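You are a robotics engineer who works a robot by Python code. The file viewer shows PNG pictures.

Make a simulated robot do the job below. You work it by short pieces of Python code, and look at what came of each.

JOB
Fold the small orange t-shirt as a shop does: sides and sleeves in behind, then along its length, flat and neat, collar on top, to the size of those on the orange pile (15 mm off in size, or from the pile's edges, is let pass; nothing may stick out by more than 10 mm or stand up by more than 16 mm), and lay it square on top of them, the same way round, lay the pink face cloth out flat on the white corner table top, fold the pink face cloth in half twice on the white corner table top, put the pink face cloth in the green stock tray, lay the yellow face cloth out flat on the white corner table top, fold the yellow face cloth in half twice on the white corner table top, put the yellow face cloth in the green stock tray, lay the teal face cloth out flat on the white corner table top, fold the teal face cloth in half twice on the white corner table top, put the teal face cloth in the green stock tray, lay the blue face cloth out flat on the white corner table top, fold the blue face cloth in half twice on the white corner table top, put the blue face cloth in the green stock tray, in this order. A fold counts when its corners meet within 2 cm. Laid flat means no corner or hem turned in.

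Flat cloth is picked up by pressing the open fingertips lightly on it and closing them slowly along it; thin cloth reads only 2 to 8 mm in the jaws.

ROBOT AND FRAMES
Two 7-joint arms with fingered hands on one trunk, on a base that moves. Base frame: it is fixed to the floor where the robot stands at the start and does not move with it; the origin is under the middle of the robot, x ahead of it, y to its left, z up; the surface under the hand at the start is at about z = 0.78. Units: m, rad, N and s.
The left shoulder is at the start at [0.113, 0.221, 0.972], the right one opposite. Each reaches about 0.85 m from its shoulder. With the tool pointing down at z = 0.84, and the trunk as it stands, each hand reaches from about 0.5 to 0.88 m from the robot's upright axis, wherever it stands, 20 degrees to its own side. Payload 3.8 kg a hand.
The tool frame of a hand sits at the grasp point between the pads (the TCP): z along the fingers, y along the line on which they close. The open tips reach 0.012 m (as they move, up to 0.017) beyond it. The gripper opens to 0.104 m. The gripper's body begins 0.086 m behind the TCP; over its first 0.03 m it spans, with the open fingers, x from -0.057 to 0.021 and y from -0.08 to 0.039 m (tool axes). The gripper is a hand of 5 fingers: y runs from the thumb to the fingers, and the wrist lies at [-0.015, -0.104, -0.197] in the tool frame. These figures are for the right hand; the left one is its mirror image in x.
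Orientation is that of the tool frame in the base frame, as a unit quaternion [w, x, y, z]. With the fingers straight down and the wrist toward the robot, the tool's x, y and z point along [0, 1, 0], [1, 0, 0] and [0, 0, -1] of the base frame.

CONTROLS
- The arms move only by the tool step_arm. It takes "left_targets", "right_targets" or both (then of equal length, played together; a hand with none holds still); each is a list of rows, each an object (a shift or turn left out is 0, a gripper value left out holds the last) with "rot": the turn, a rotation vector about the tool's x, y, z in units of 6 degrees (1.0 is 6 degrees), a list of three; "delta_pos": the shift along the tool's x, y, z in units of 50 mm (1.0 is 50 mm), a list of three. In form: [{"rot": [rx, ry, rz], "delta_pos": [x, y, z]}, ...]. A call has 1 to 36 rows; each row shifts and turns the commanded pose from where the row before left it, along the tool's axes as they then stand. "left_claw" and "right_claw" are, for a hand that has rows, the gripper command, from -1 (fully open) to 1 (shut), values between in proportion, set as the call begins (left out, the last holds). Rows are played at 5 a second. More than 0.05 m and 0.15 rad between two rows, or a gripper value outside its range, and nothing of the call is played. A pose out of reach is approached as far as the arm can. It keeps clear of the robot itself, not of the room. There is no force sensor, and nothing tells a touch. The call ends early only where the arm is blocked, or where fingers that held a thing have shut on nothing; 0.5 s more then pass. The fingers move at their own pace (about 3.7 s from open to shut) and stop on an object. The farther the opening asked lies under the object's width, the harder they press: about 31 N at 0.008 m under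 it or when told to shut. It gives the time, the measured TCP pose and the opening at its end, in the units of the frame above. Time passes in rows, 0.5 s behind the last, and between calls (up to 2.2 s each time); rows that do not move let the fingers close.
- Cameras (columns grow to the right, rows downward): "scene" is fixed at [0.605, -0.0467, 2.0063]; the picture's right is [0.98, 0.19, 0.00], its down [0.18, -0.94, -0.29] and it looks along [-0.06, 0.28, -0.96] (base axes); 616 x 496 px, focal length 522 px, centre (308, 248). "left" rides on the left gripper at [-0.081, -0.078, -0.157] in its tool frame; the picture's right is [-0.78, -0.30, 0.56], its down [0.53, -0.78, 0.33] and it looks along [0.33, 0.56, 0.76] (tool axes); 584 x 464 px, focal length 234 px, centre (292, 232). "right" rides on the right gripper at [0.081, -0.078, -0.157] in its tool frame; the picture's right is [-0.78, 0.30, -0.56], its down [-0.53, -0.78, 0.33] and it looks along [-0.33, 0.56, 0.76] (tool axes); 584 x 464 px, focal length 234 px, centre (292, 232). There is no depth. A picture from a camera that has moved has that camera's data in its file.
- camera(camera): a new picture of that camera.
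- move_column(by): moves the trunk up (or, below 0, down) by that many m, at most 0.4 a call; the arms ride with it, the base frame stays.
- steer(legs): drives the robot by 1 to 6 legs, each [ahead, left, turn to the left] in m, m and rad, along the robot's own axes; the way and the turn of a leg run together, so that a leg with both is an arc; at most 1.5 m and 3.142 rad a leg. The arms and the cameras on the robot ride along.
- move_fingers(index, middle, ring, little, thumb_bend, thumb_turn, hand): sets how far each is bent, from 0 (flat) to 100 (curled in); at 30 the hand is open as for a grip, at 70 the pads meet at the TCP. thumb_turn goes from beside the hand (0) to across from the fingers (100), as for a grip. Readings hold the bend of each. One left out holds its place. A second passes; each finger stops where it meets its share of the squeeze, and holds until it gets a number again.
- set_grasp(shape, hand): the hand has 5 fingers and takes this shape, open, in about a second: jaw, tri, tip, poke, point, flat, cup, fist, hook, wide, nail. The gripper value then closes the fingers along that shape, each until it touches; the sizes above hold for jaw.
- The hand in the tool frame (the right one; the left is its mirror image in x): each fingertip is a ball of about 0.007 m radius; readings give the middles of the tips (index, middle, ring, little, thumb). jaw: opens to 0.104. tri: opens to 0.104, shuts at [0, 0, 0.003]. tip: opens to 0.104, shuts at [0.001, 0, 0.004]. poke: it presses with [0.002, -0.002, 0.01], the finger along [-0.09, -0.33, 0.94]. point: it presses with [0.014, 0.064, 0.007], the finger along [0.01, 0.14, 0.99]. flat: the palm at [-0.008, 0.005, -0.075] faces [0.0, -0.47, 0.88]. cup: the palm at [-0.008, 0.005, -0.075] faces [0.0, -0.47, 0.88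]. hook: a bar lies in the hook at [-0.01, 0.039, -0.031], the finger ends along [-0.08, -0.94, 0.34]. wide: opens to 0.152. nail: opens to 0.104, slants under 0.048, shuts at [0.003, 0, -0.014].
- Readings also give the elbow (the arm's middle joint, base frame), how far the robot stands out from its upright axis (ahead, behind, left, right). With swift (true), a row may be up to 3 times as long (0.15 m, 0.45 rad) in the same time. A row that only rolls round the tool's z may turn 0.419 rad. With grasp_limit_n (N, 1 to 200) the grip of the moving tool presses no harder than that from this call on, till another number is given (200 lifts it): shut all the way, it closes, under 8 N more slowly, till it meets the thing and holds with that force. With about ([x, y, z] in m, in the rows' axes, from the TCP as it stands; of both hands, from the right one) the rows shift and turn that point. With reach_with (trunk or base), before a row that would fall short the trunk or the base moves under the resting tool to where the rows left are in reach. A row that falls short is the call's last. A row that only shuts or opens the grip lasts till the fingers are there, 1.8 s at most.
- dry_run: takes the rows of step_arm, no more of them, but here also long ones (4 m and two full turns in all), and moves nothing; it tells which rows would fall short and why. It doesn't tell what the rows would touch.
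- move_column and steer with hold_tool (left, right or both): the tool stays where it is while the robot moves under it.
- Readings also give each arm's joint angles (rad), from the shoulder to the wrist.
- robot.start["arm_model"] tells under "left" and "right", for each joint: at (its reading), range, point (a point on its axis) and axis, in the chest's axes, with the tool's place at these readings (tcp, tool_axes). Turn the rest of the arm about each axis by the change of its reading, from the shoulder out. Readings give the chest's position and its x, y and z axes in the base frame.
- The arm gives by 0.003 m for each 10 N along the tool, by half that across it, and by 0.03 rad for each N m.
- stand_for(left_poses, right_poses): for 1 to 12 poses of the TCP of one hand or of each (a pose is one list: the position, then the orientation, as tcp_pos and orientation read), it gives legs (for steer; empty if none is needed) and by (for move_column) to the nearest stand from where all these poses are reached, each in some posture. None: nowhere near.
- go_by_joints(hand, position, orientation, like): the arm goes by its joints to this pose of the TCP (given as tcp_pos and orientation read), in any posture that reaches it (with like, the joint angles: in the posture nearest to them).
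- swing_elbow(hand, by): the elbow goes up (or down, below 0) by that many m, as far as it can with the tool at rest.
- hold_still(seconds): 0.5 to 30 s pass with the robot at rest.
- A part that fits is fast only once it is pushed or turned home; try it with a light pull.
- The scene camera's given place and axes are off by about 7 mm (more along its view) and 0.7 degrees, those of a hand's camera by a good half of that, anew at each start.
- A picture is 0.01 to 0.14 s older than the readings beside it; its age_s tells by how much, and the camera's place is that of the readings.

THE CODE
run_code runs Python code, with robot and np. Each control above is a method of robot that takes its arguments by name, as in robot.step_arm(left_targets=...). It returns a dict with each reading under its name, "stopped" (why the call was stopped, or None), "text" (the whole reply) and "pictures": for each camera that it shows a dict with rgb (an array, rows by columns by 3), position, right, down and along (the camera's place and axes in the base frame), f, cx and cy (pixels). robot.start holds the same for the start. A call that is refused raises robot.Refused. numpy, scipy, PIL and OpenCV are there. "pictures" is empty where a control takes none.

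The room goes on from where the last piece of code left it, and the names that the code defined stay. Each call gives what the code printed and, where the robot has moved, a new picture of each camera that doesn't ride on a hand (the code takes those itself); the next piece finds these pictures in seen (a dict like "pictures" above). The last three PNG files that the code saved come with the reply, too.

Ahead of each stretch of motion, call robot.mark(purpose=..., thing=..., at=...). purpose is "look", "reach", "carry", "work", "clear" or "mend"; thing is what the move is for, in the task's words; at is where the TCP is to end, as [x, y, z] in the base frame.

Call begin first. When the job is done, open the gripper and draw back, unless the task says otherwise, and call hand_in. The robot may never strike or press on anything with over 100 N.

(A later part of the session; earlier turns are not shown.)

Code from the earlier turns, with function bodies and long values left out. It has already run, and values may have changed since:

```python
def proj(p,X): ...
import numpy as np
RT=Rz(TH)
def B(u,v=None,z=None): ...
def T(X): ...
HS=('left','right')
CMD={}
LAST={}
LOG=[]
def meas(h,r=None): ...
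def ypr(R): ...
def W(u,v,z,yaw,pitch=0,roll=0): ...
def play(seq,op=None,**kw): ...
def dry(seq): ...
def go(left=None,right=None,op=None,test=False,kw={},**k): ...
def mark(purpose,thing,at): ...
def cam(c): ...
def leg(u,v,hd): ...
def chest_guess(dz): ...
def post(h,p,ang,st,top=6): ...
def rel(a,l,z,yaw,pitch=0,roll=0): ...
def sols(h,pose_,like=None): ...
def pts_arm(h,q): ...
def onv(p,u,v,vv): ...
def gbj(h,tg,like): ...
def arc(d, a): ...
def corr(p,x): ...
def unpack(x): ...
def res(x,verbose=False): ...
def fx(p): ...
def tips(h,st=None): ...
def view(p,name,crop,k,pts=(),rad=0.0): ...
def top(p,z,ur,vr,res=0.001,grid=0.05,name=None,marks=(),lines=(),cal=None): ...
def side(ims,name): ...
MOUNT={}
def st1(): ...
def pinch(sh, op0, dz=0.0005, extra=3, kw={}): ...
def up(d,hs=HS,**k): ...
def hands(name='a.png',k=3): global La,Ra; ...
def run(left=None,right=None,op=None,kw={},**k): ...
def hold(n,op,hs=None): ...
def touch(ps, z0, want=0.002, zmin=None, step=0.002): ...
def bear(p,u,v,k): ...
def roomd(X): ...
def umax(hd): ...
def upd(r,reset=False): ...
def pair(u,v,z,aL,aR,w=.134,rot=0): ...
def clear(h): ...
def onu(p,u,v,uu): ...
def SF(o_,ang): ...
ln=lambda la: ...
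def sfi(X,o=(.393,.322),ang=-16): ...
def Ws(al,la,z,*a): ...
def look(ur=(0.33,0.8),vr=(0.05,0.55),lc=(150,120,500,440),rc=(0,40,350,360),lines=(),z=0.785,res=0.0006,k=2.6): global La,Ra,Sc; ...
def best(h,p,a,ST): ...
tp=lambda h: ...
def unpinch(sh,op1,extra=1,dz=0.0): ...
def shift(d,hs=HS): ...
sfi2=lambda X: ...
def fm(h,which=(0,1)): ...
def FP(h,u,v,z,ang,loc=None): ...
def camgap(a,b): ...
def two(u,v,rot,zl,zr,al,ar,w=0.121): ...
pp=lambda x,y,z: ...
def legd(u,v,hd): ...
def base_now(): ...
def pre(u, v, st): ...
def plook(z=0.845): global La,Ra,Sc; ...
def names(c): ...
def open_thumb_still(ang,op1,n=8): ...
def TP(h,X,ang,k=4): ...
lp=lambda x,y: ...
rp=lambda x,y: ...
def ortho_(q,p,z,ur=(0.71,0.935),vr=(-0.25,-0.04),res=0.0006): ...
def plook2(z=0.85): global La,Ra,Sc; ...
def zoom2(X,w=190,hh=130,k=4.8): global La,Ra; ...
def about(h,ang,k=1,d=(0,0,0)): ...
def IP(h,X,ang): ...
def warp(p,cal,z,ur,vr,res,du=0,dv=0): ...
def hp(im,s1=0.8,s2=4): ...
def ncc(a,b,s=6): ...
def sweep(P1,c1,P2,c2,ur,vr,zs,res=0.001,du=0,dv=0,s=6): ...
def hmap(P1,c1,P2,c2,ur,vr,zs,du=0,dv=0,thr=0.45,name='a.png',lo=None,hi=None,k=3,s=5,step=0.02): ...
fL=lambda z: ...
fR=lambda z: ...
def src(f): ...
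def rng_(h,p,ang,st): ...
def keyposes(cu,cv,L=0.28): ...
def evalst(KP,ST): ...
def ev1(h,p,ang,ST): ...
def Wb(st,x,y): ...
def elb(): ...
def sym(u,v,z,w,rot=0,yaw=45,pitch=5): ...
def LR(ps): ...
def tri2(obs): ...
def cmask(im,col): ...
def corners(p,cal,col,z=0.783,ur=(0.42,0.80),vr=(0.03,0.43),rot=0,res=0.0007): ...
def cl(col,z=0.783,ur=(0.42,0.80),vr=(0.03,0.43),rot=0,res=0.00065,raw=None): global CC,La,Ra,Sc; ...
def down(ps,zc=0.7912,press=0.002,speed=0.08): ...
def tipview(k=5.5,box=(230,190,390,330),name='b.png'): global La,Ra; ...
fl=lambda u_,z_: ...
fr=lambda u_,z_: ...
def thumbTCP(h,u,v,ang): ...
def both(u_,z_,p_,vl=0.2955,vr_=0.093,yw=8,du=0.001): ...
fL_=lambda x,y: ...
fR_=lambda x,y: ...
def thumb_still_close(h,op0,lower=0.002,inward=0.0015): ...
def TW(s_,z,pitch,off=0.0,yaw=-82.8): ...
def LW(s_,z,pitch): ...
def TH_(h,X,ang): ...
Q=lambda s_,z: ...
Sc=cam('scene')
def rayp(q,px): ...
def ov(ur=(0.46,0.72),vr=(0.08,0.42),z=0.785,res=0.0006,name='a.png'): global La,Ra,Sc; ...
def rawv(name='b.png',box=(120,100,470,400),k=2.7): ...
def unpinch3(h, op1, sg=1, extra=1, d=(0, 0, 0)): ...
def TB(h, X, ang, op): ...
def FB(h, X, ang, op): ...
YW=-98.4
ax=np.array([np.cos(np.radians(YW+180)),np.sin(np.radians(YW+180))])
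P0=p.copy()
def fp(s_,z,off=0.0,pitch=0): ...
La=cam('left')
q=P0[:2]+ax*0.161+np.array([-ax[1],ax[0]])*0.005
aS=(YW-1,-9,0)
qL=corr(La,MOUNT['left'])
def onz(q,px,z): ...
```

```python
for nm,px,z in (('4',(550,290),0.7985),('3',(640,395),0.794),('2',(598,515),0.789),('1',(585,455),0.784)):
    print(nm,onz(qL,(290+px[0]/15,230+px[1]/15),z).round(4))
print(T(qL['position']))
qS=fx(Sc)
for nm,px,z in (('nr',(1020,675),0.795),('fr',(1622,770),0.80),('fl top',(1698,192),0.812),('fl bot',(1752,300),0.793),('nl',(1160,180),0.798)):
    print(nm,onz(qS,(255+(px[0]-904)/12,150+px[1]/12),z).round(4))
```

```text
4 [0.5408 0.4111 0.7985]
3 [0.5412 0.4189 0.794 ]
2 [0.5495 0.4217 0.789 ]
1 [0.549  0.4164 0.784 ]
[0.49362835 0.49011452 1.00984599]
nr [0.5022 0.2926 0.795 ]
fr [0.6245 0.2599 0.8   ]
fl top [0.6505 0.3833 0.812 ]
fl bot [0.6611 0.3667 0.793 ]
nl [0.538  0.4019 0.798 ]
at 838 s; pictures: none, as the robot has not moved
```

```python
print(base_now(), [k for k in LAST.keys()])
print(LAST['text'][-900:])
for st in ((-0.08,0.11,0,0.17),(-0.12,0.11,0,0.17),(-0.16,0.11,0,0.17)):
    print(st)
    for P,A_ in (((0.32,0.36,0.79),(-15,22,0)),((0.32,0.36,0.79),(-30,22,0)),((0.33,0.30,0.80),(-20,8,0))):
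        rng_('left',P,A_,st)
```

```text
(np.float64(0.05473498539001435), np.float64(0.11017990458497827), np.float64(-0.43120998805934896)) ['stopped', 'text', 'clock', 'left_tcp_pos', 'left_orientation', 'left_opening', 'left_shape', 'left_bend', 'left_fingertips', 'left_joint angles', 'left_elbow', 'right_tcp_pos', 'right_orientation', 'right_opening', 'right_shape', 'right_bend', 'right_fingertips', 'right_joint angles', 'right_elbow', 'trunk travel left (down, up)', 'robot x, y, heading', 'stands out', 'chest position', 'chest axes', 'arm_model', "left joints allow a turn about the tool's z of"]
-0.0121], [0.0001, -0.0277, 0.0027]]
left_joint angles: [0.874, 0.829, -0.62, 1.307, 1.489, -1.651, -1.485]
left_elbow: [0.1099, 0.582, 1.034]
right_tcp_pos: [0.4896, 0.0746, 0.955]
right_orientation: [0.0, 0.039, 0.997, 0.071]
right_opening: 0.0441
right_shape: jaw
right_bend: [52.0, 53.0, 53.0, 53.0, 53.0, 100.0]
right_fingertips: [[0.0062, 0.0304, 0.0039], [-0.011, 0.0282, 0.0036], [-0.0273, 0.0295, -0.0002], [-0.0436, 0.0325, -0.0118], [-0.0001, -0.0305, 0.0028]]
right_joint angles: [0.641, 1.018, -0.449, 2.033, 1.616, -1.229, -0.572]
right_elbow: [0.283, -0.2908, 1.041]
left joints allow a turn about the tool's z of: [1.745, -2.967]
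trunk travel left (down, up): [-0.246, 0.21]
robot x, y, heading: [0.0233, 0.1208, 0.263]
stands out: [0.58, 0.37, 0.5, 0.54]
chest position: [0.0248, 0.1191, 1.1744]
chest axes: [[0.96, 0.2546, -0.1168], [-0.2563, 0.9666, 0.0], [0.1129, 0.0299, 0.9932]]
(-0.08, 0.11, 0, 0.17)
(-0.12, 0.11, 0, 0.17)
(-0.16, 0.11, 0, 0.17)
at 838 s; pictures: none, as the robot has not moved
```

```python
for st in ((-0.08,0.11,0,0.17),(-0.12,0.11,0,0.17),(-0.16,0.11,0,0.17)):
    print(st)
    for P,A_ in (((0.32,0.36,0.79),(-15,22,0)),((0.32,0.36,0.79),(-35,22,0)),((0.33,0.28,0.80),(-20,8,0))):
        print(rng_('left',P,A_,st))
print('later cloths')
for st in ((-0.10,0.03,0,0.17),(-0.14,0.03,0,0.17)):
    print(st)
    for h,P,A_ in (('right',(0.32,0.08,0.79),(20,22,0)),('right',(0.32,0.08,0.79),(45,22,0)),('right',(0.61,-0.05,0.95),(52,8,0)),('right',(0.53,-0.165,0.82),(52,-5,0)),('right',(0.60,0.10,0.80),(10,0,0)),('left',(0.60,0.30,0.80),(-10,0,0)),('left',(0.37,0.30,0.80),(-10,0,0)),('right',(0.37,0.10,0.80),(10,0,0)),('left',(0.42,0.12,0.81),(-90,0,0)),('right',(0.42,0.28,0.80),(90,0,0)),('right',(0.42,0.10,0.80),(90,-8,0))):
        print(rng_(h,P,A_,st))
```

```text
(-0.08, 0.11, 0, 0.17)
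l (0.32, 0.36, 0.79) (-15, 22, 0) slack 0.306 n 4 bestsc 0.11 elb u -0.02..0.01 v 0.62..0.62 z 1.13..1.14 clear 0.00..0.02
l (0.32, 0.36, 0.79) (-35, 22, 0) slack 0.270 n 4 bestsc 0.11 elb u -0.01..0.25 v 0.25..0.62 z 1.15..1.17 clear 0.02..0.16
l (0.33, 0.28, 0.8) (-20, 8, 0) slack 0.313 n 8 bestsc 0.18 elb u -0.01..0.10 v 0.58..0.60 z 1.01..1.16 clear -0.02..0.06
(-0.12, 0.11, 0, 0.17)
l (0.32, 0.36, 0.79) (-15, 22, 0) slack 0.280 n 6 bestsc 0.10 elb u -0.04..-0.00 v 0.61..0.62 z 1.10..1.14 clear -0.01..0.02
l (0.32, 0.36, 0.79) (-35, 22, 0) slack 0.244 n 6 bestsc 0.10 elb u -0.05..-0.02 v 0.62..0.62 z 1.10..1.14 clear -0.02..0.02
l (0.33, 0.28, 0.8) (-20, 8, 0) slack 0.280 n 22 bestsc 0.34 elb u -0.07..0.09 v 0.50..0.59 z 0.93..1.18 clear -0.01..0.08
(-0.16, 0.11, 0, 0.17)
l (0.32, 0.36, 0.79) (-15, 22, 0) slack 0.252 n 10 bestsc 0.11 elb u -0.10..0.00 v 0.59..0.61 z 1.04..1.16 clear -0.03..0.04
l (0.32, 0.36, 0.79) (-35, 22, 0) slack 0.215 n 19 bestsc 0.18 elb u -0.11..0.17 v 0.26..0.61 z 0.88..1.19 clear -0.03..0.16
l (0.33, 0.28, 0.8) (-20, 8, 0) slack 0.246 n 32 bestsc 0.48 elb u -0.10..0.08 v 0.33..0.58 z 0.88..1.20 clear -0.00..0.18
later cloths
(-0.1, 0.03, 0, 0.17)
r (0.32, 0.08, 0.79) (20, 22, 0) slack 0.245 n 26 bestsc 0.48 elb u -0.04..0.24 v -0.32..-0.19 z 0.88..1.18 clear 0.17..0.17
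r (0.32, 0.08, 0.79) (45, 22, 0) slack 0.243 n 22 bestsc 0.49 elb u -0.06..0.23 v -0.36..-0.23 z 0.88..1.19 clear 0.14..0.14
r (0.61, -0.05, 0.95) (52, 8, 0) slack 0.027 n 60 bestsc 0.22 elb u 0.22..0.23 v -0.27..-0.11 z 1.06..1.22 clear 0.10..0.10
r (0.53, -0.165, 0.82) (52, -5, 0) slack 0.060 n 59 bestsc 0.33 elb u 0.16..0.23 v -0.35..-0.12 z 0.97..1.20 clear 0.07..0.07
r (0.6, 0.1, 0.8) (10, 0, 0) NONE slack -0.011
l (0.6, 0.3, 0.8) (-10, 0, 0) slack 0.038 n 69 bestsc 0.30 elb u 0.17..0.24 v 0.18..0.40 z 0.99..1.17 clear 0.17..0.17
l (0.37, 0.3, 0.8) (-10, 0, 0) slack 0.248 n 32 bestsc 0.47 elb u -0.04..0.06 v 0.26..0.53 z 0.88..1.17 clear 0.05..0.18
r (0.37, 0.1, 0.8) (10, 0, 0) slack 0.175 n 38 bestsc 0.71 elb u 0.06..0.24 v -0.25..-0.13 z 0.90..1.26 clear 0.15..0.15
l (0.42, 0.12, 0.81) (-90, 0, 0) slack 0.108 n 52 bestsc 0.86 elb u 0.11..0.21 v 0.17..0.41 z 0.93..1.21 clear 0.15..0.18
r (0.42, 0.28, 0.8) (90, 0, 0) NONE slack -0.012
r (0.42, 0.1, 0.8) (90, -8, 0) slack 0.066 n 50 bestsc 0.39 elb u 0.13..0.24 v -0.22..-0.09 z 0.96..1.20 clear 0.08..0.08
(-0.14, 0.03, 0, 0.17)
r (0.32, 0.08, 0.79) (20, 22, 0) slack 0.221 n 27 bestsc 0.58 elb u -0.09..0.20 v -0.31..-0.18 z 0.88..1.20 clear 0.17..0.17
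r (0.32, 0.08, 0.79) (45, 22, 0) slack 0.214 n 26 bestsc 0.61 elb u -0.08..0.19 v -0.35..-0.20 z 0.88..1.19 clear 0.14..0.14
r (0.61, -0.05, 0.95) (52, 8, 0) NONE slack -0.013
r (0.53, -0.165, 0.82) (52, -5, 0) slack 0.022 n 86 bestsc 0.17 elb u 0.16..0.20 v -0.30..-0.13 z 1.02..1.16 clear 0.07..0.07
r (0.6, 0.1, 0.8) (10, 0, 0) NONE slack -0.046
l (0.6, 0.3, 0.8) (-10, 0, 0) slack 0.000 n 89 bestsc 0.00 elb u 0.18..0.19 v 0.28..0.29 z 1.08..1.09 clear 0.17..0.17
l (0.37, 0.3, 0.8) (-10, 0, 0) slack 0.213 n 33 bestsc 0.62 elb u -0.04..0.06 v 0.25..0.52 z 0.88..1.19 clear 0.06..0.18
r (0.37, 0.1, 0.8) (10, 0, 0) slack 0.145 n 39 bestsc 0.68 elb u 0.03..0.20 v -0.24..-0.13 z 0.91..1.25 clear 0.15..0.15
l (0.42, 0.12, 0.81) (-90, 0, 0) slack 0.070 n 54 bestsc 0.56 elb u 0.11..0.19 v 0.17..0.38 z 0.96..1.20 clear 0.17..0.18
r (0.42, 0.28, 0.8) (90, 0, 0) NONE slack -0.043
r (0.42, 0.1, 0.8) (90, -8, 0) slack 0.031 n 49 bestsc 0.25 elb u 0.13..0.20 v -0.18..-0.10 z 1.00..1.17 clear 0.08..0.08
at 838 s; pictures: none, as the robot has not moved
```

```python
print(rng_('left',(0.47,0.325,0.80),(-15,0,0),(0.055,0.11,0,0.17)))
for A_ in ((-12,24,0),(-12,10,0)): print(rng_('left',(0.312,0.285,0.787),A_,(-0.09,0.07,0,0.17)))
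ERR={h:meas(h)[0]-CMD[h][0] for h in HS}
a0=(-63,-1,0)
mark('reach','pink face cloth',FB('left',(0.565,0.377,0.797),a0,0.045))
run(left=[FB('left',(0.565,0.385,0.833),(-75,-4,0),0.045),FB('left',(0.565,0.377,0.818),a0,0.045),FB('left',(0.565,0.377,0.7965),a0,0.045)],op={'left':0.045},speed=0.07)
st1();print((tips('left')@RT).round(3));elb()
ov(res=0.00045,z=0.79,ur=(0.48,0.70),vr=(0.22,0.48));rawv()
```

```text
l (0.47, 0.325, 0.8) (-15, 0, 0) slack 0.299 n 18 bestsc 0.24 elb u 0.11..0.22 v 0.57..0.61 z 0.99..1.17 clear 0.02..0.05
l (0.312, 0.285, 0.787) (-12, 24, 0) slack 0.311 n 8 bestsc 0.18 elb u -0.03..0.04 v 0.57..0.57 z 1.08..1.13 clear 0.01..0.04
l (0.312, 0.285, 0.787) (-12, 10, 0) slack 0.315 n 5 bestsc 0.20 elb u -0.02..0.06 v 0.57..0.57 z 1.08..1.16 clear 0.01..0.06
l cz 0.8020 err [ 0.2 -0.6  0.2] op 0.0442 tipz [0.7981 0.7971 0.7996] b [53.0, 53.0, 53.0, 53.0, 53.0, 100.0] | r cz 0.9550 err [1.4 1.1 0.2] op 0.0441 tipz [0.9557 0.9556 0.9481] b [52.0, 53.0, 53.0, 53.0, 53.0, 100.0]
[[0.557 0.374 0.798]
 [0.573 0.381 0.797]
 [0.588 0.388 0.802]
 [0.602 0.394 0.815]
 [0.536 0.429 0.8  ]]
l elbow [0.194 0.561 1.016] r elbow [ 0.196 -0.356  1.041]
at 840 s; pictures: scene, a.png, b.png
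```

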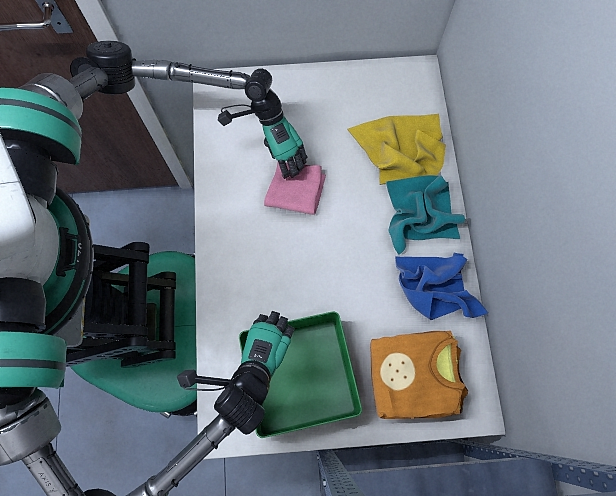

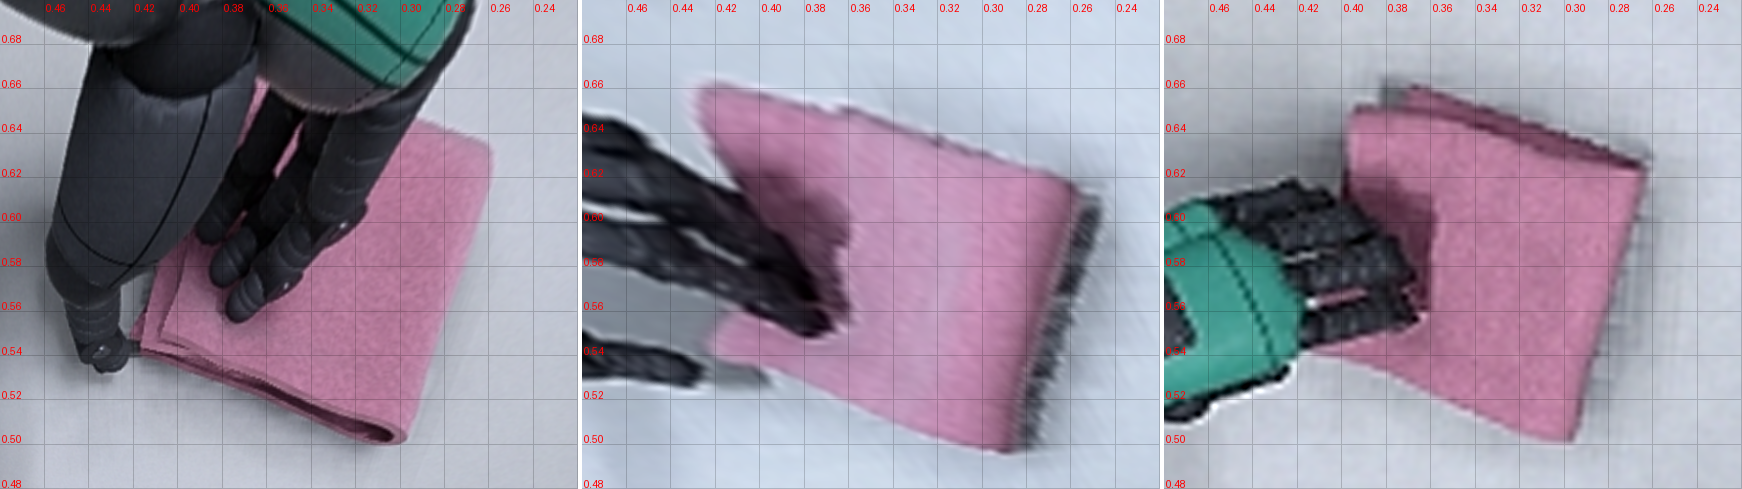

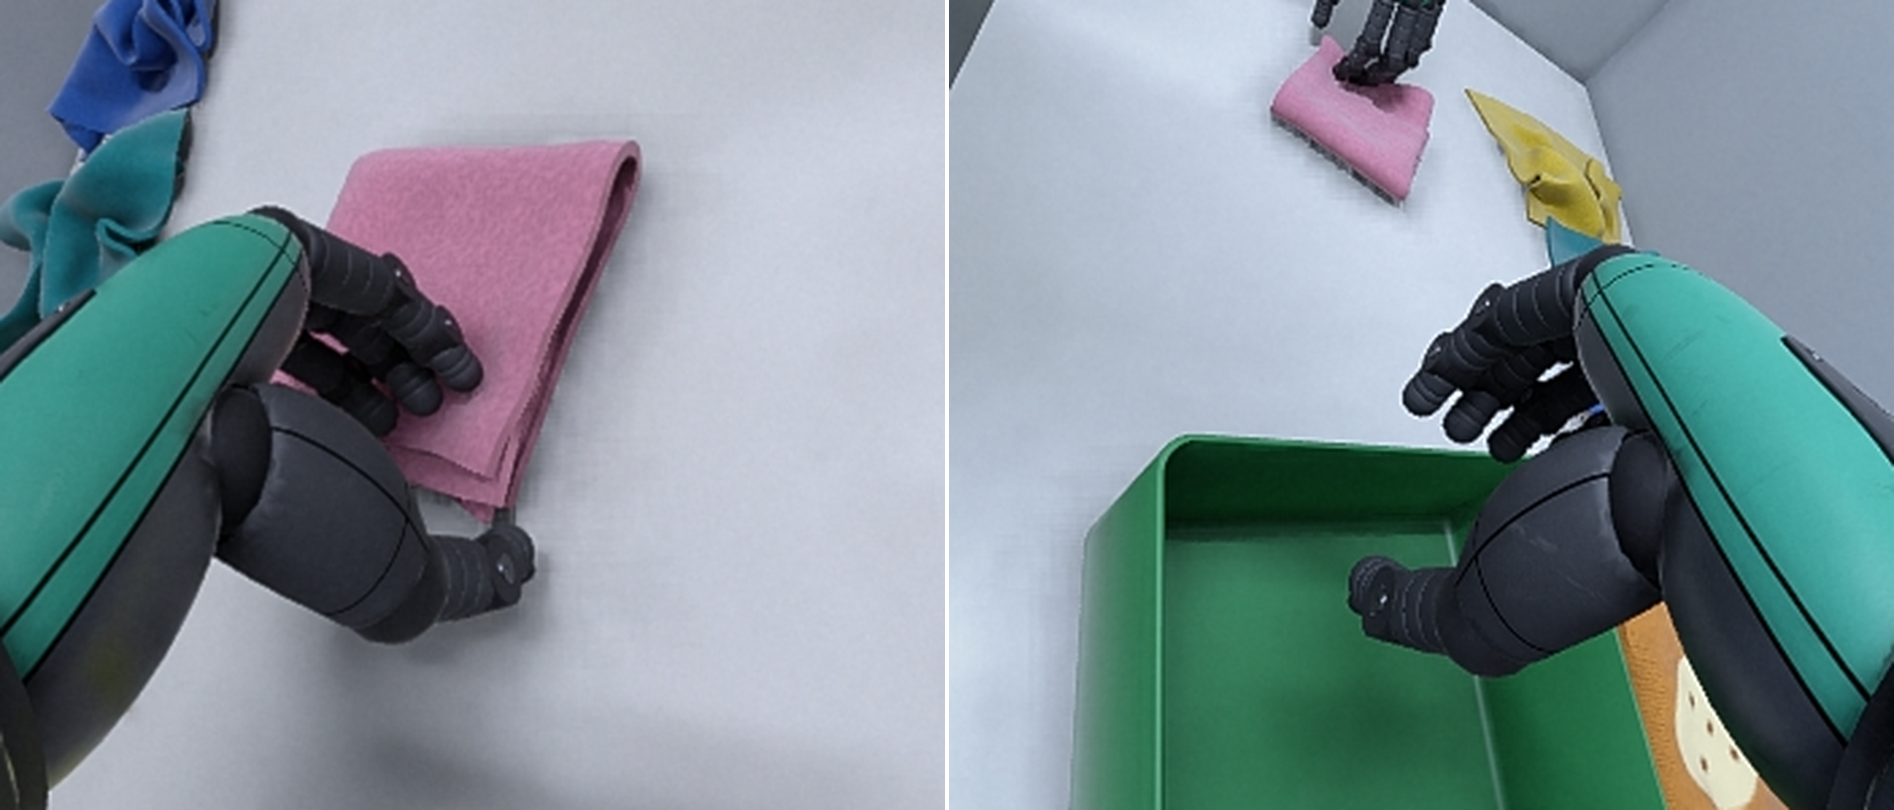

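```python
print(rng_('left',(0.47,0.28,0.80),(-25,0,0),(0.055,0.11,0,0.17)))
for A_ in ((-22,24,0),(-22,10,0)): print(rng_('left',(0.312,0.24,0.787),A_,(-0.10,0.07,0,0.17)))
mark('carry','pink face cloth',FB('left',(0.34,0.235,0.796),(-22,0,0),0.045))
zf=0.7952
run(left=[FB('left',(0.565,0.377,zf),a0,0.045)],speed=0.03);st1()
run(left=[FB('left',(0.548,0.372,zf),(-55,-1,0),0.045),FB('left',(0.527,0.345,zf),(-42,-1,0),0.045),FB('left',(0.511,0.31,zf),(-31,-1,0),0.045),FB('left',(0.502,0.275,zf),(-23,-1,0),0.045)],speed=0.05)
st1();print((tips('left')@RT).round(3));elb()
ov(res=0.0005,z=0.79,ur=(0.42,0.68),vr=(0.13,0.40));rawv()
```

```text
l (0.47, 0.28, 0.8) (-25, 0, 0) slack 0.294 n 25 bestsc 0.29 elb u 0.11..0.26 v 0.51..0.60 z 0.94..1.19 clear 0.05..0.08
l (0.312, 0.24, 0.787) (-22, 24, 0) slack 0.300 n 14 bestsc 0.21 elb u -0.04..0.08 v 0.55..0.57 z 1.04..1.15 clear 0.01..0.06
l (0.312, 0.24, 0.787) (-22, 10, 0) slack 0.303 n 8 bestsc 0.23 elb u -0.04..0.08 v 0.54..0.56 z 1.01..1.15 clear 0.02..0.07
l cz 0.8007 err [ 0.2 -0.5  1. ] op 0.0451 tipz [0.7976 0.7966 0.7991] b [53.0, 53.0, 53.0, 53.0, 52.0, 100.0] | r cz 0.9550 err [1.4 1.  0.1] op 0.0441 tipz [0.9556 0.9555 0.948 ] b [52.0, 53.0, 53.0, 53.0, 53.0, 100.0]
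l cz 0.8007 err [ 0.8 -0.1  0.5] op 0.045 tipz [0.7972 0.7963 0.7984] b [53.0, 53.0, 53.0, 53.0, 52.0, 100.0] | r cz 0.9550 err [1.4 1.  0.2] op 0.0441 tipz [0.9557 0.9556 0.9481] b [52.0, 53.0, 53.0, 53.0, 53.0, 100.0]
[[0.498 0.268 0.797]
 [0.506 0.283 0.796]
 [0.513 0.298 0.801]
 [0.52  0.312 0.814]
 [0.447 0.296 0.798]]
l elbow [0.137 0.554 0.986] r elbow [ 0.196 -0.356  1.041]
at 844 s; pictures: scene, a.png, b.png
```

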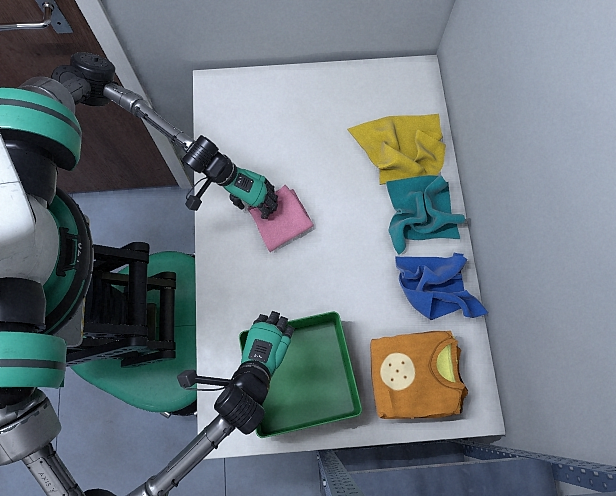

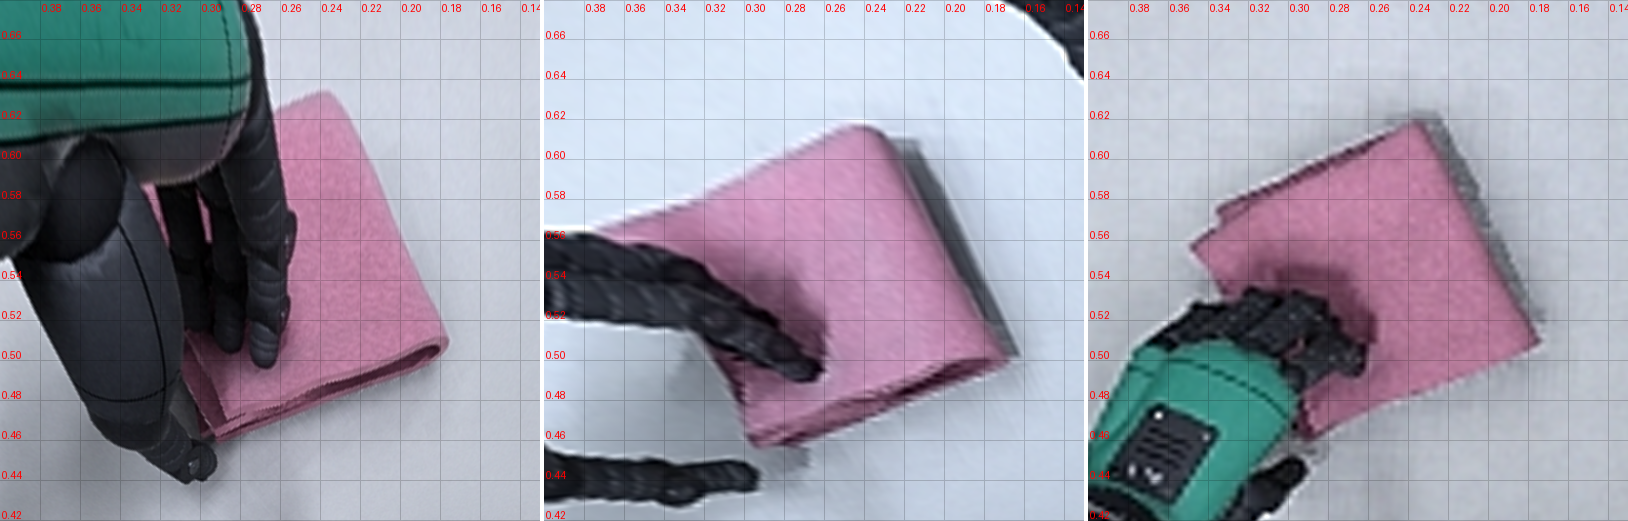

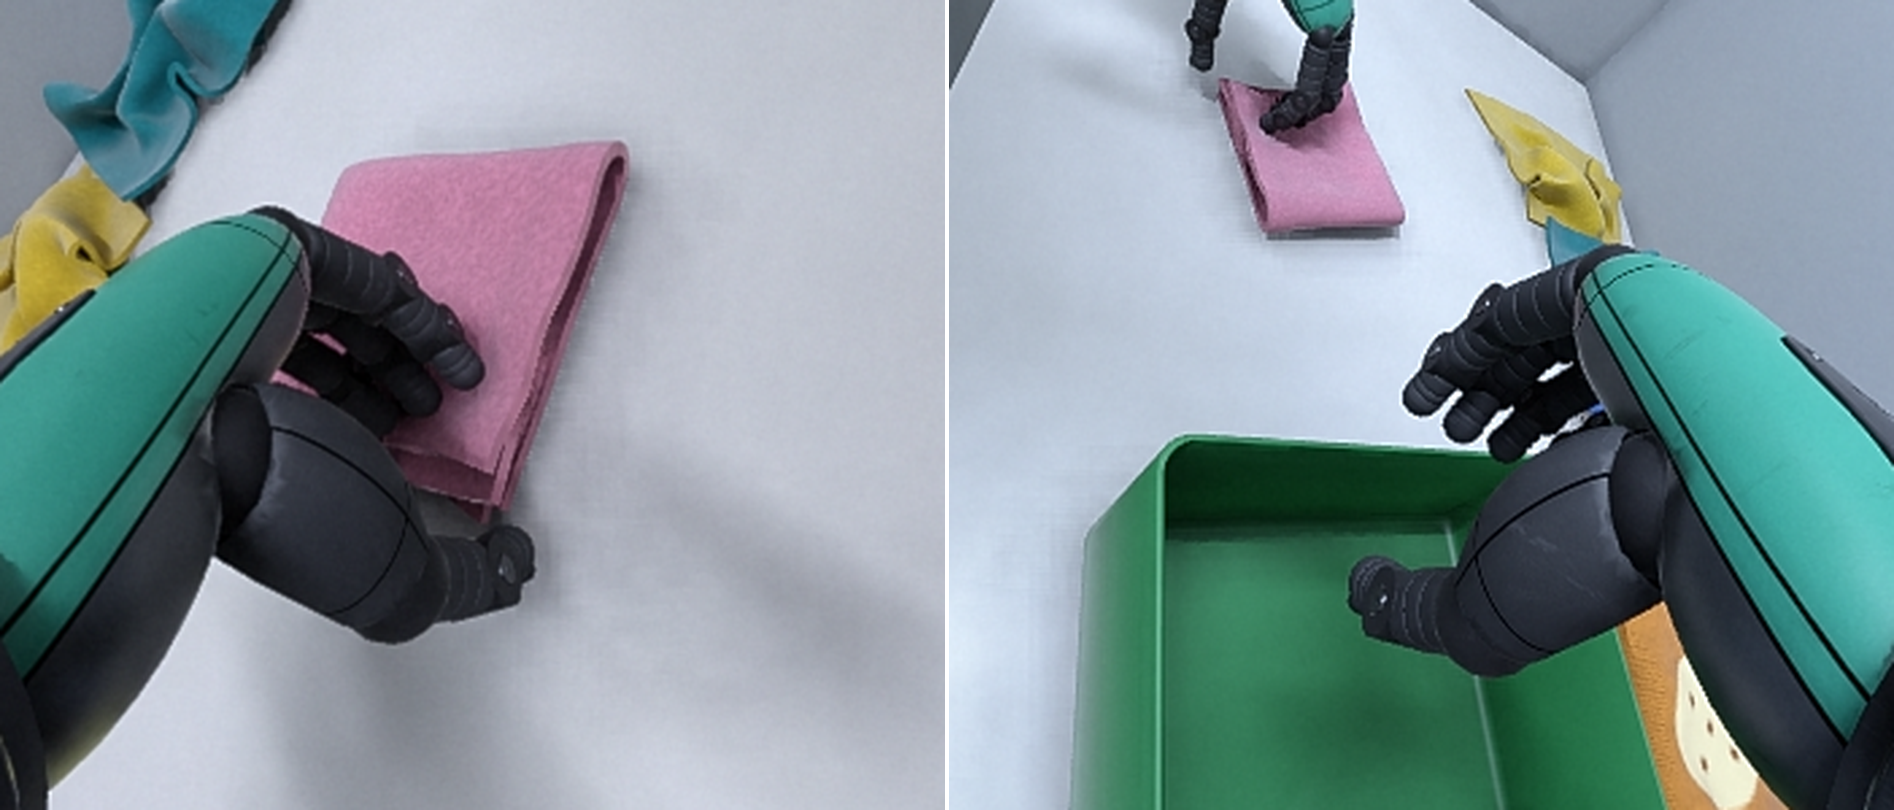

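```python
bs=np.array([l['robot x, y, heading'] for l in LOG if 'robot x, y, heading' in l]);print('min u so far',(np.c_[bs[:,:2],np.zeros(len(bs))]@RT)[:,0].min())
d,a=leg(-0.10,0.065,-0.4);print(d,a)
r=upd(robot.steer(legs=[arc(d,a)]),True);print(base_now());st1();elb();print((tips('left')@RT).round(3))
ov(res=0.0005,z=0.785,ur=(0.25,0.51),vr=(0.10,0.37));rawv()
```

```text
min u so far -0.1376556385365536
[-0.15439058 -0.04634315  0.        ] 0.0005447170511438948
(np.float64(-0.11180502942158933), np.float64(0.062346093671035566), np.float64(-0.7749846651378434))
l cz 0.8016 err [0. 0. 0.] op 0.0447 tipz [0.7976 0.7971 0.7988] b [53.0, 53.0, 52.0, 53.0, 52.0, 100.0] | r cz 0.9563 err [0. 0. 0.] op 0.0441 tipz [0.9567 0.9568 0.9492] b [52.0, 53.0, 53.0, 53.0, 53.0, 100.0]
l elbow [-0.023  0.509  0.986] r elbow [ 0.034 -0.403  1.041]
[[0.336 0.222 0.798]
 [0.343 0.238 0.797]
 [0.35  0.253 0.802]
 [0.358 0.266 0.814]
 [0.284 0.251 0.799]]
at 846 s; pictures: scene, a.png, b.png
```

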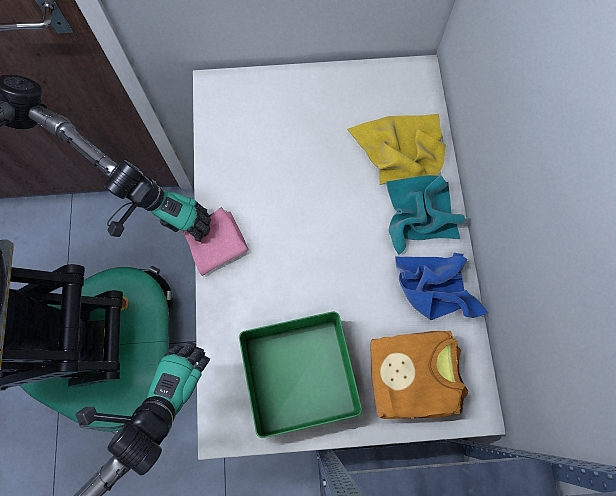

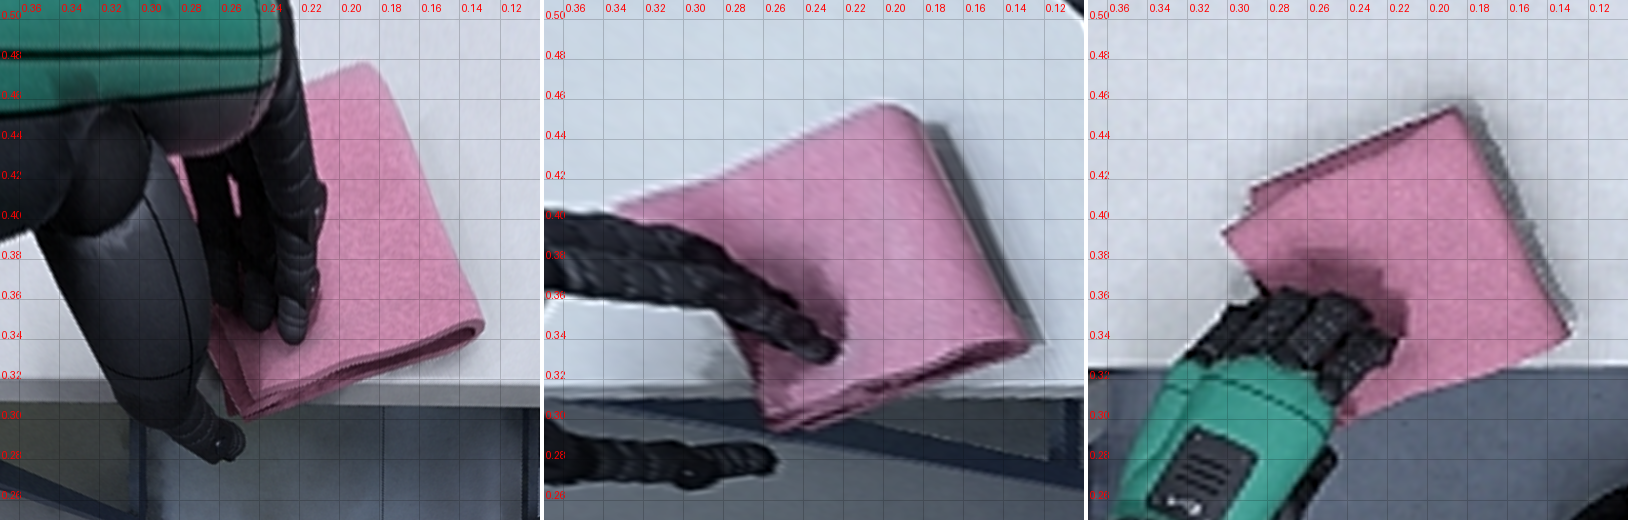

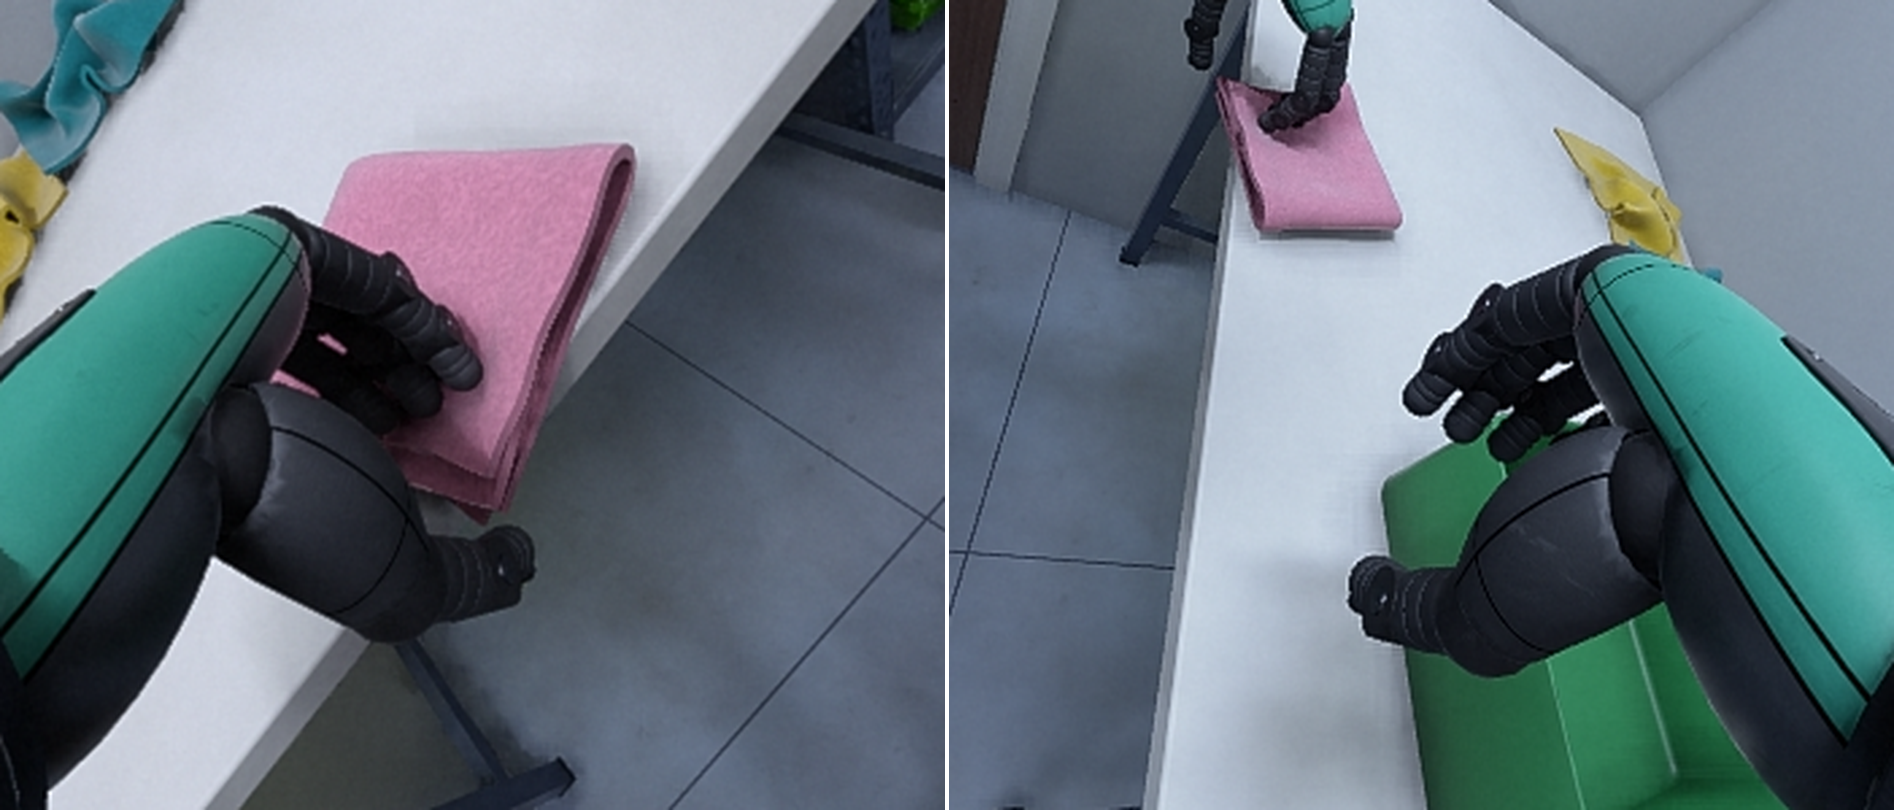

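```python
ERR={h:np.zeros(3) for h in HS}
t_=tips('left')@RT;Fq=(t_[0]+t_[1])/2;print(Fq)
yw=-23.4
mark('reach','pink face cloth',FB('left',(Fq[0]-0.007,Fq[1]+0.002,0.796),(yw,27,0),0.045))
run(left=[FB('left',(Fq[0]-0.006,Fq[1]+0.002,0.7957),(yw,10,0),0.045),FB('left',(Fq[0]-0.007,Fq[1]+0.002,0.7957),(yw,27,0),0.045)],speed=0.04)
st1();elb();print((tips('left')@RT).round(3))
La=cam('left');Ra=cam('right')
side([view(La,'b.png',(240,220,360,340),7.5),view(Ra,'b.png',(185,105,275,180),12)],'b.png')
```

```text
[0.33955123 0.23012676 0.79732135]
l cz 0.7861 err [1.  0.  0.4] op 0.0459 tipz [0.7967 0.7958 0.7703] b [52.0, 52.0, 53.0, 53.0, 52.0, 100.0] | r cz 0.9563 err [ 1.4  0.3 -0.5] op 0.0441 tipz [0.9562 0.9562 0.9487] b [52.0, 53.0, 53.0, 53.0, 53.0, 100.0]
l elbow [-0.127  0.5    0.983] r elbow [ 0.034 -0.403  1.041]
[[0.33  0.224 0.797]
 [0.337 0.239 0.796]
 [0.342 0.256 0.8  ]
 [0.344 0.272 0.812]
 [0.283 0.251 0.77 ]]
at 848 s; pictures: scene, b.png
```

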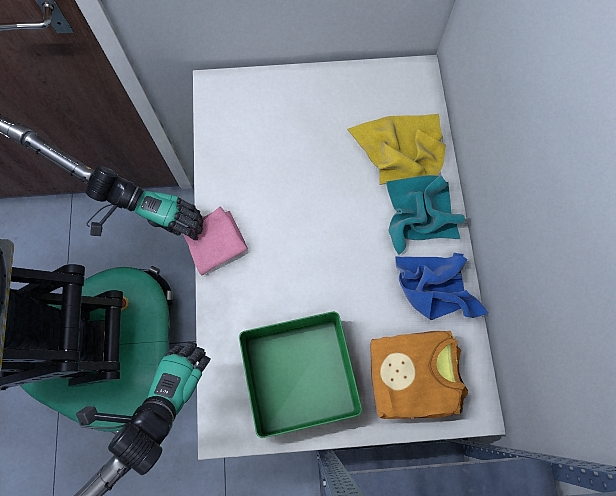

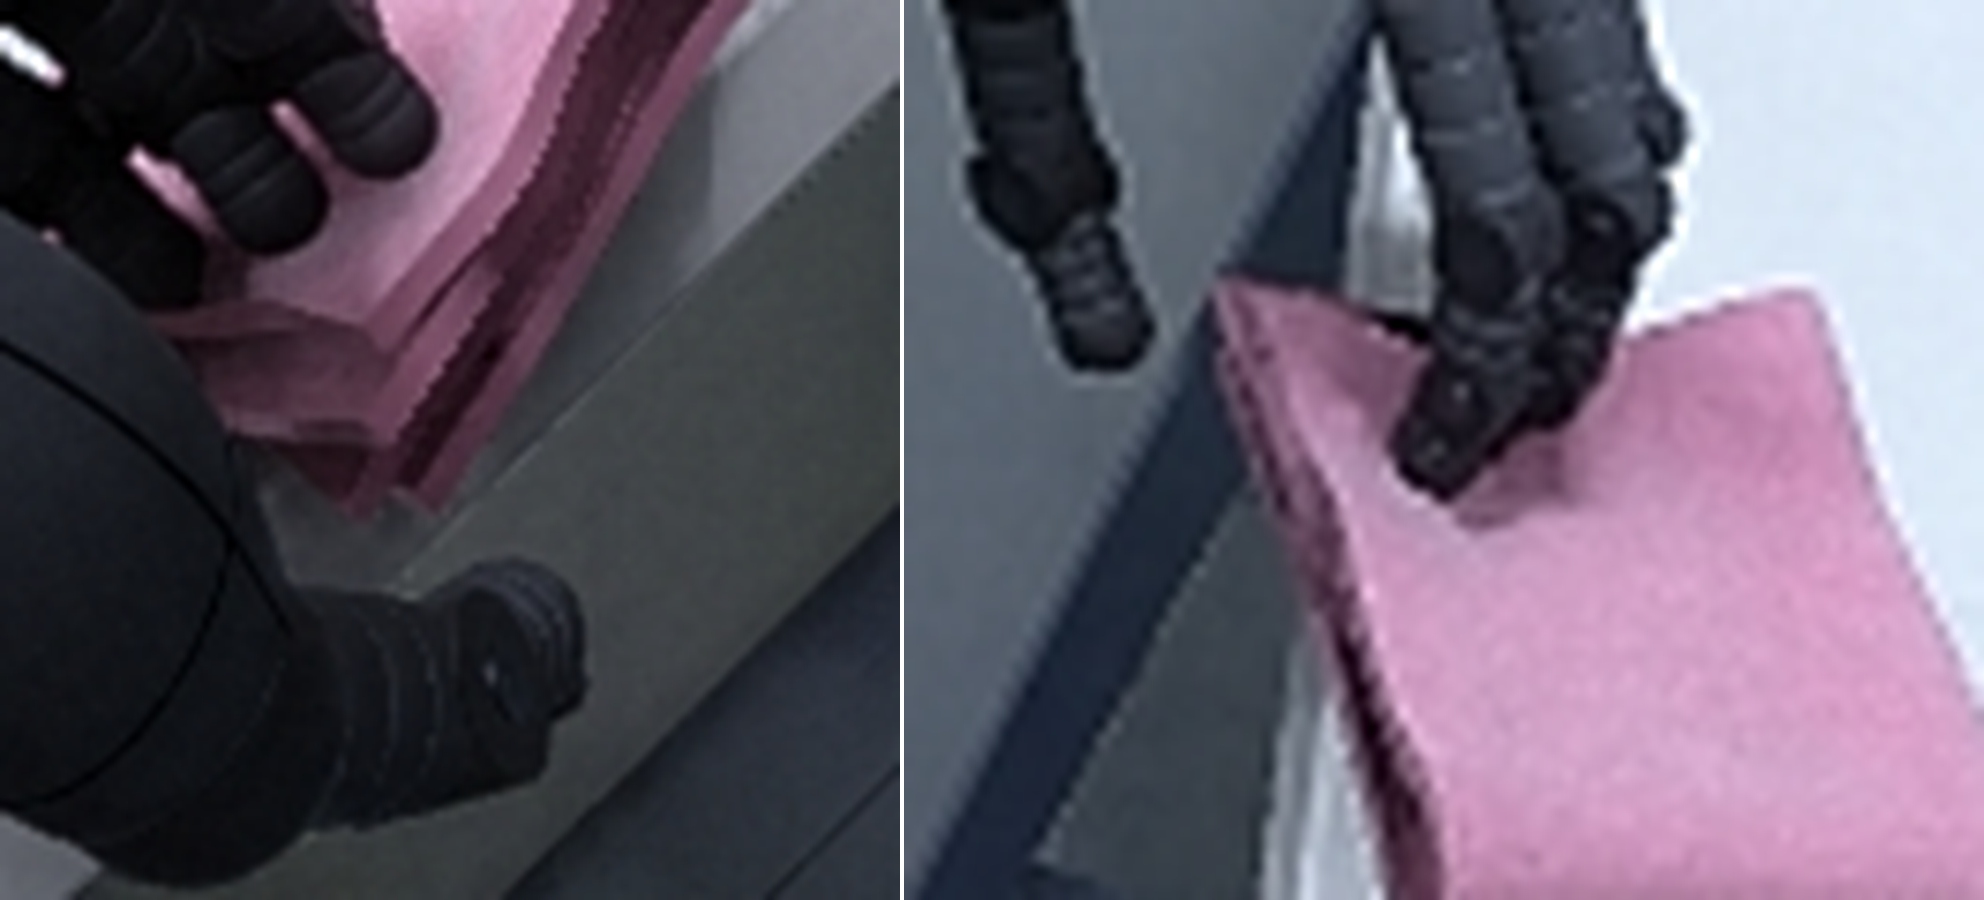

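```python
qL=corr(La,MOUNT['left']);qR=corr(Ra,MOUNT['right'])
for nm,px,z in (('1',(435,510),0.781),('2',(360,520),0.786),('3',(390,440),0.791),('4',(378,335),0.797)):
    X=onz(qL,(240+px[0]/7.5,220+px[1]/7.5),z);print(nm,X.round(4),((proj(qR,B(X))-np.array([185,105]))*12+np.array([904,0])).round())
th=tips('left')[4];print('thumb',((proj(qR,th)-np.array([185,105]))*12+np.array([904,0])).round(),((proj(qL,th)-np.array([240,220]))*7.5).round())
print('edge',onz(qL,(240+715/7.5,220+70/7.5),0.779))
```

```text
1 [0.2908 0.248  0.781 ] [1203.  316.]
2 [0.2917 0.2539 0.786 ] [1223.  274.]
3 [0.2906 0.2457 0.791 ] [1222.  279.]
4 [0.2965 0.2394 0.797 ] [1267.  295.]
thumb [1137.  327.] [504. 630.]
edge [0.31509097 0.19213773 0.779     ]
at 848 s; pictures: none, as the robot has not moved
```

```python
def scoop(h,Fq,yw,op0,prof,zf=0.7957,opend=0.004,extra=3):
    rows=[];n=int(round((op0-opend)/0.0056))
    xs=[p[0] for p in prof][::-1];ys=[p[1] for p in prof][::-1]
    for i in range(n+extra):
        op=max(opend,op0-0.0056*(i+1));pt_=float(np.interp(op+0.015,xs,ys))
        rows.append(FB(h,(Fq[0],Fq[1],zf),(yw,pt_,0),op))
    return play({h:rows},{h:0},grasp_limit_n=15)
Fq2=(Fq[0]-0.007,Fq[1]+0.002)
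PROF=[(0.060,27),(0.0533,31.5),(0.044,25.5),(0.033,16),(0.022,10),(0.015,8)]
scoop('left',Fq2,yw,0.045,PROF)
st1();elb();print((tips('left')@RT).round(3))
La=cam('left');Ra=cam('right')
side([view(La,'b.png',(240,220,360,340),7.5),view(Ra,'b.png',(185,105,275,180),12)],'b.png')
```

```text
l cz 0.7986 err [1.6 0.2 0.7] op 0.0 tipz [0.7956 0.796  0.7936] b [68.0, 69.0, 72.0, 72.0, 70.0, 100.0] | r cz 0.9563 err [ 1.5  0.1 -0.7] op 0.0441 tipz [0.956  0.956  0.9485] b [52.0, 53.0, 53.0, 53.0, 53.0, 100.0]
l elbow [-0.043  0.516  0.991] r elbow [ 0.034 -0.403  1.041]
[[0.328 0.225 0.796]
 [0.335 0.241 0.796]
 [0.335 0.259 0.8  ]
 [0.341 0.273 0.812]
 [0.311 0.24  0.794]]
at 850 s; pictures: scene, b.png
```

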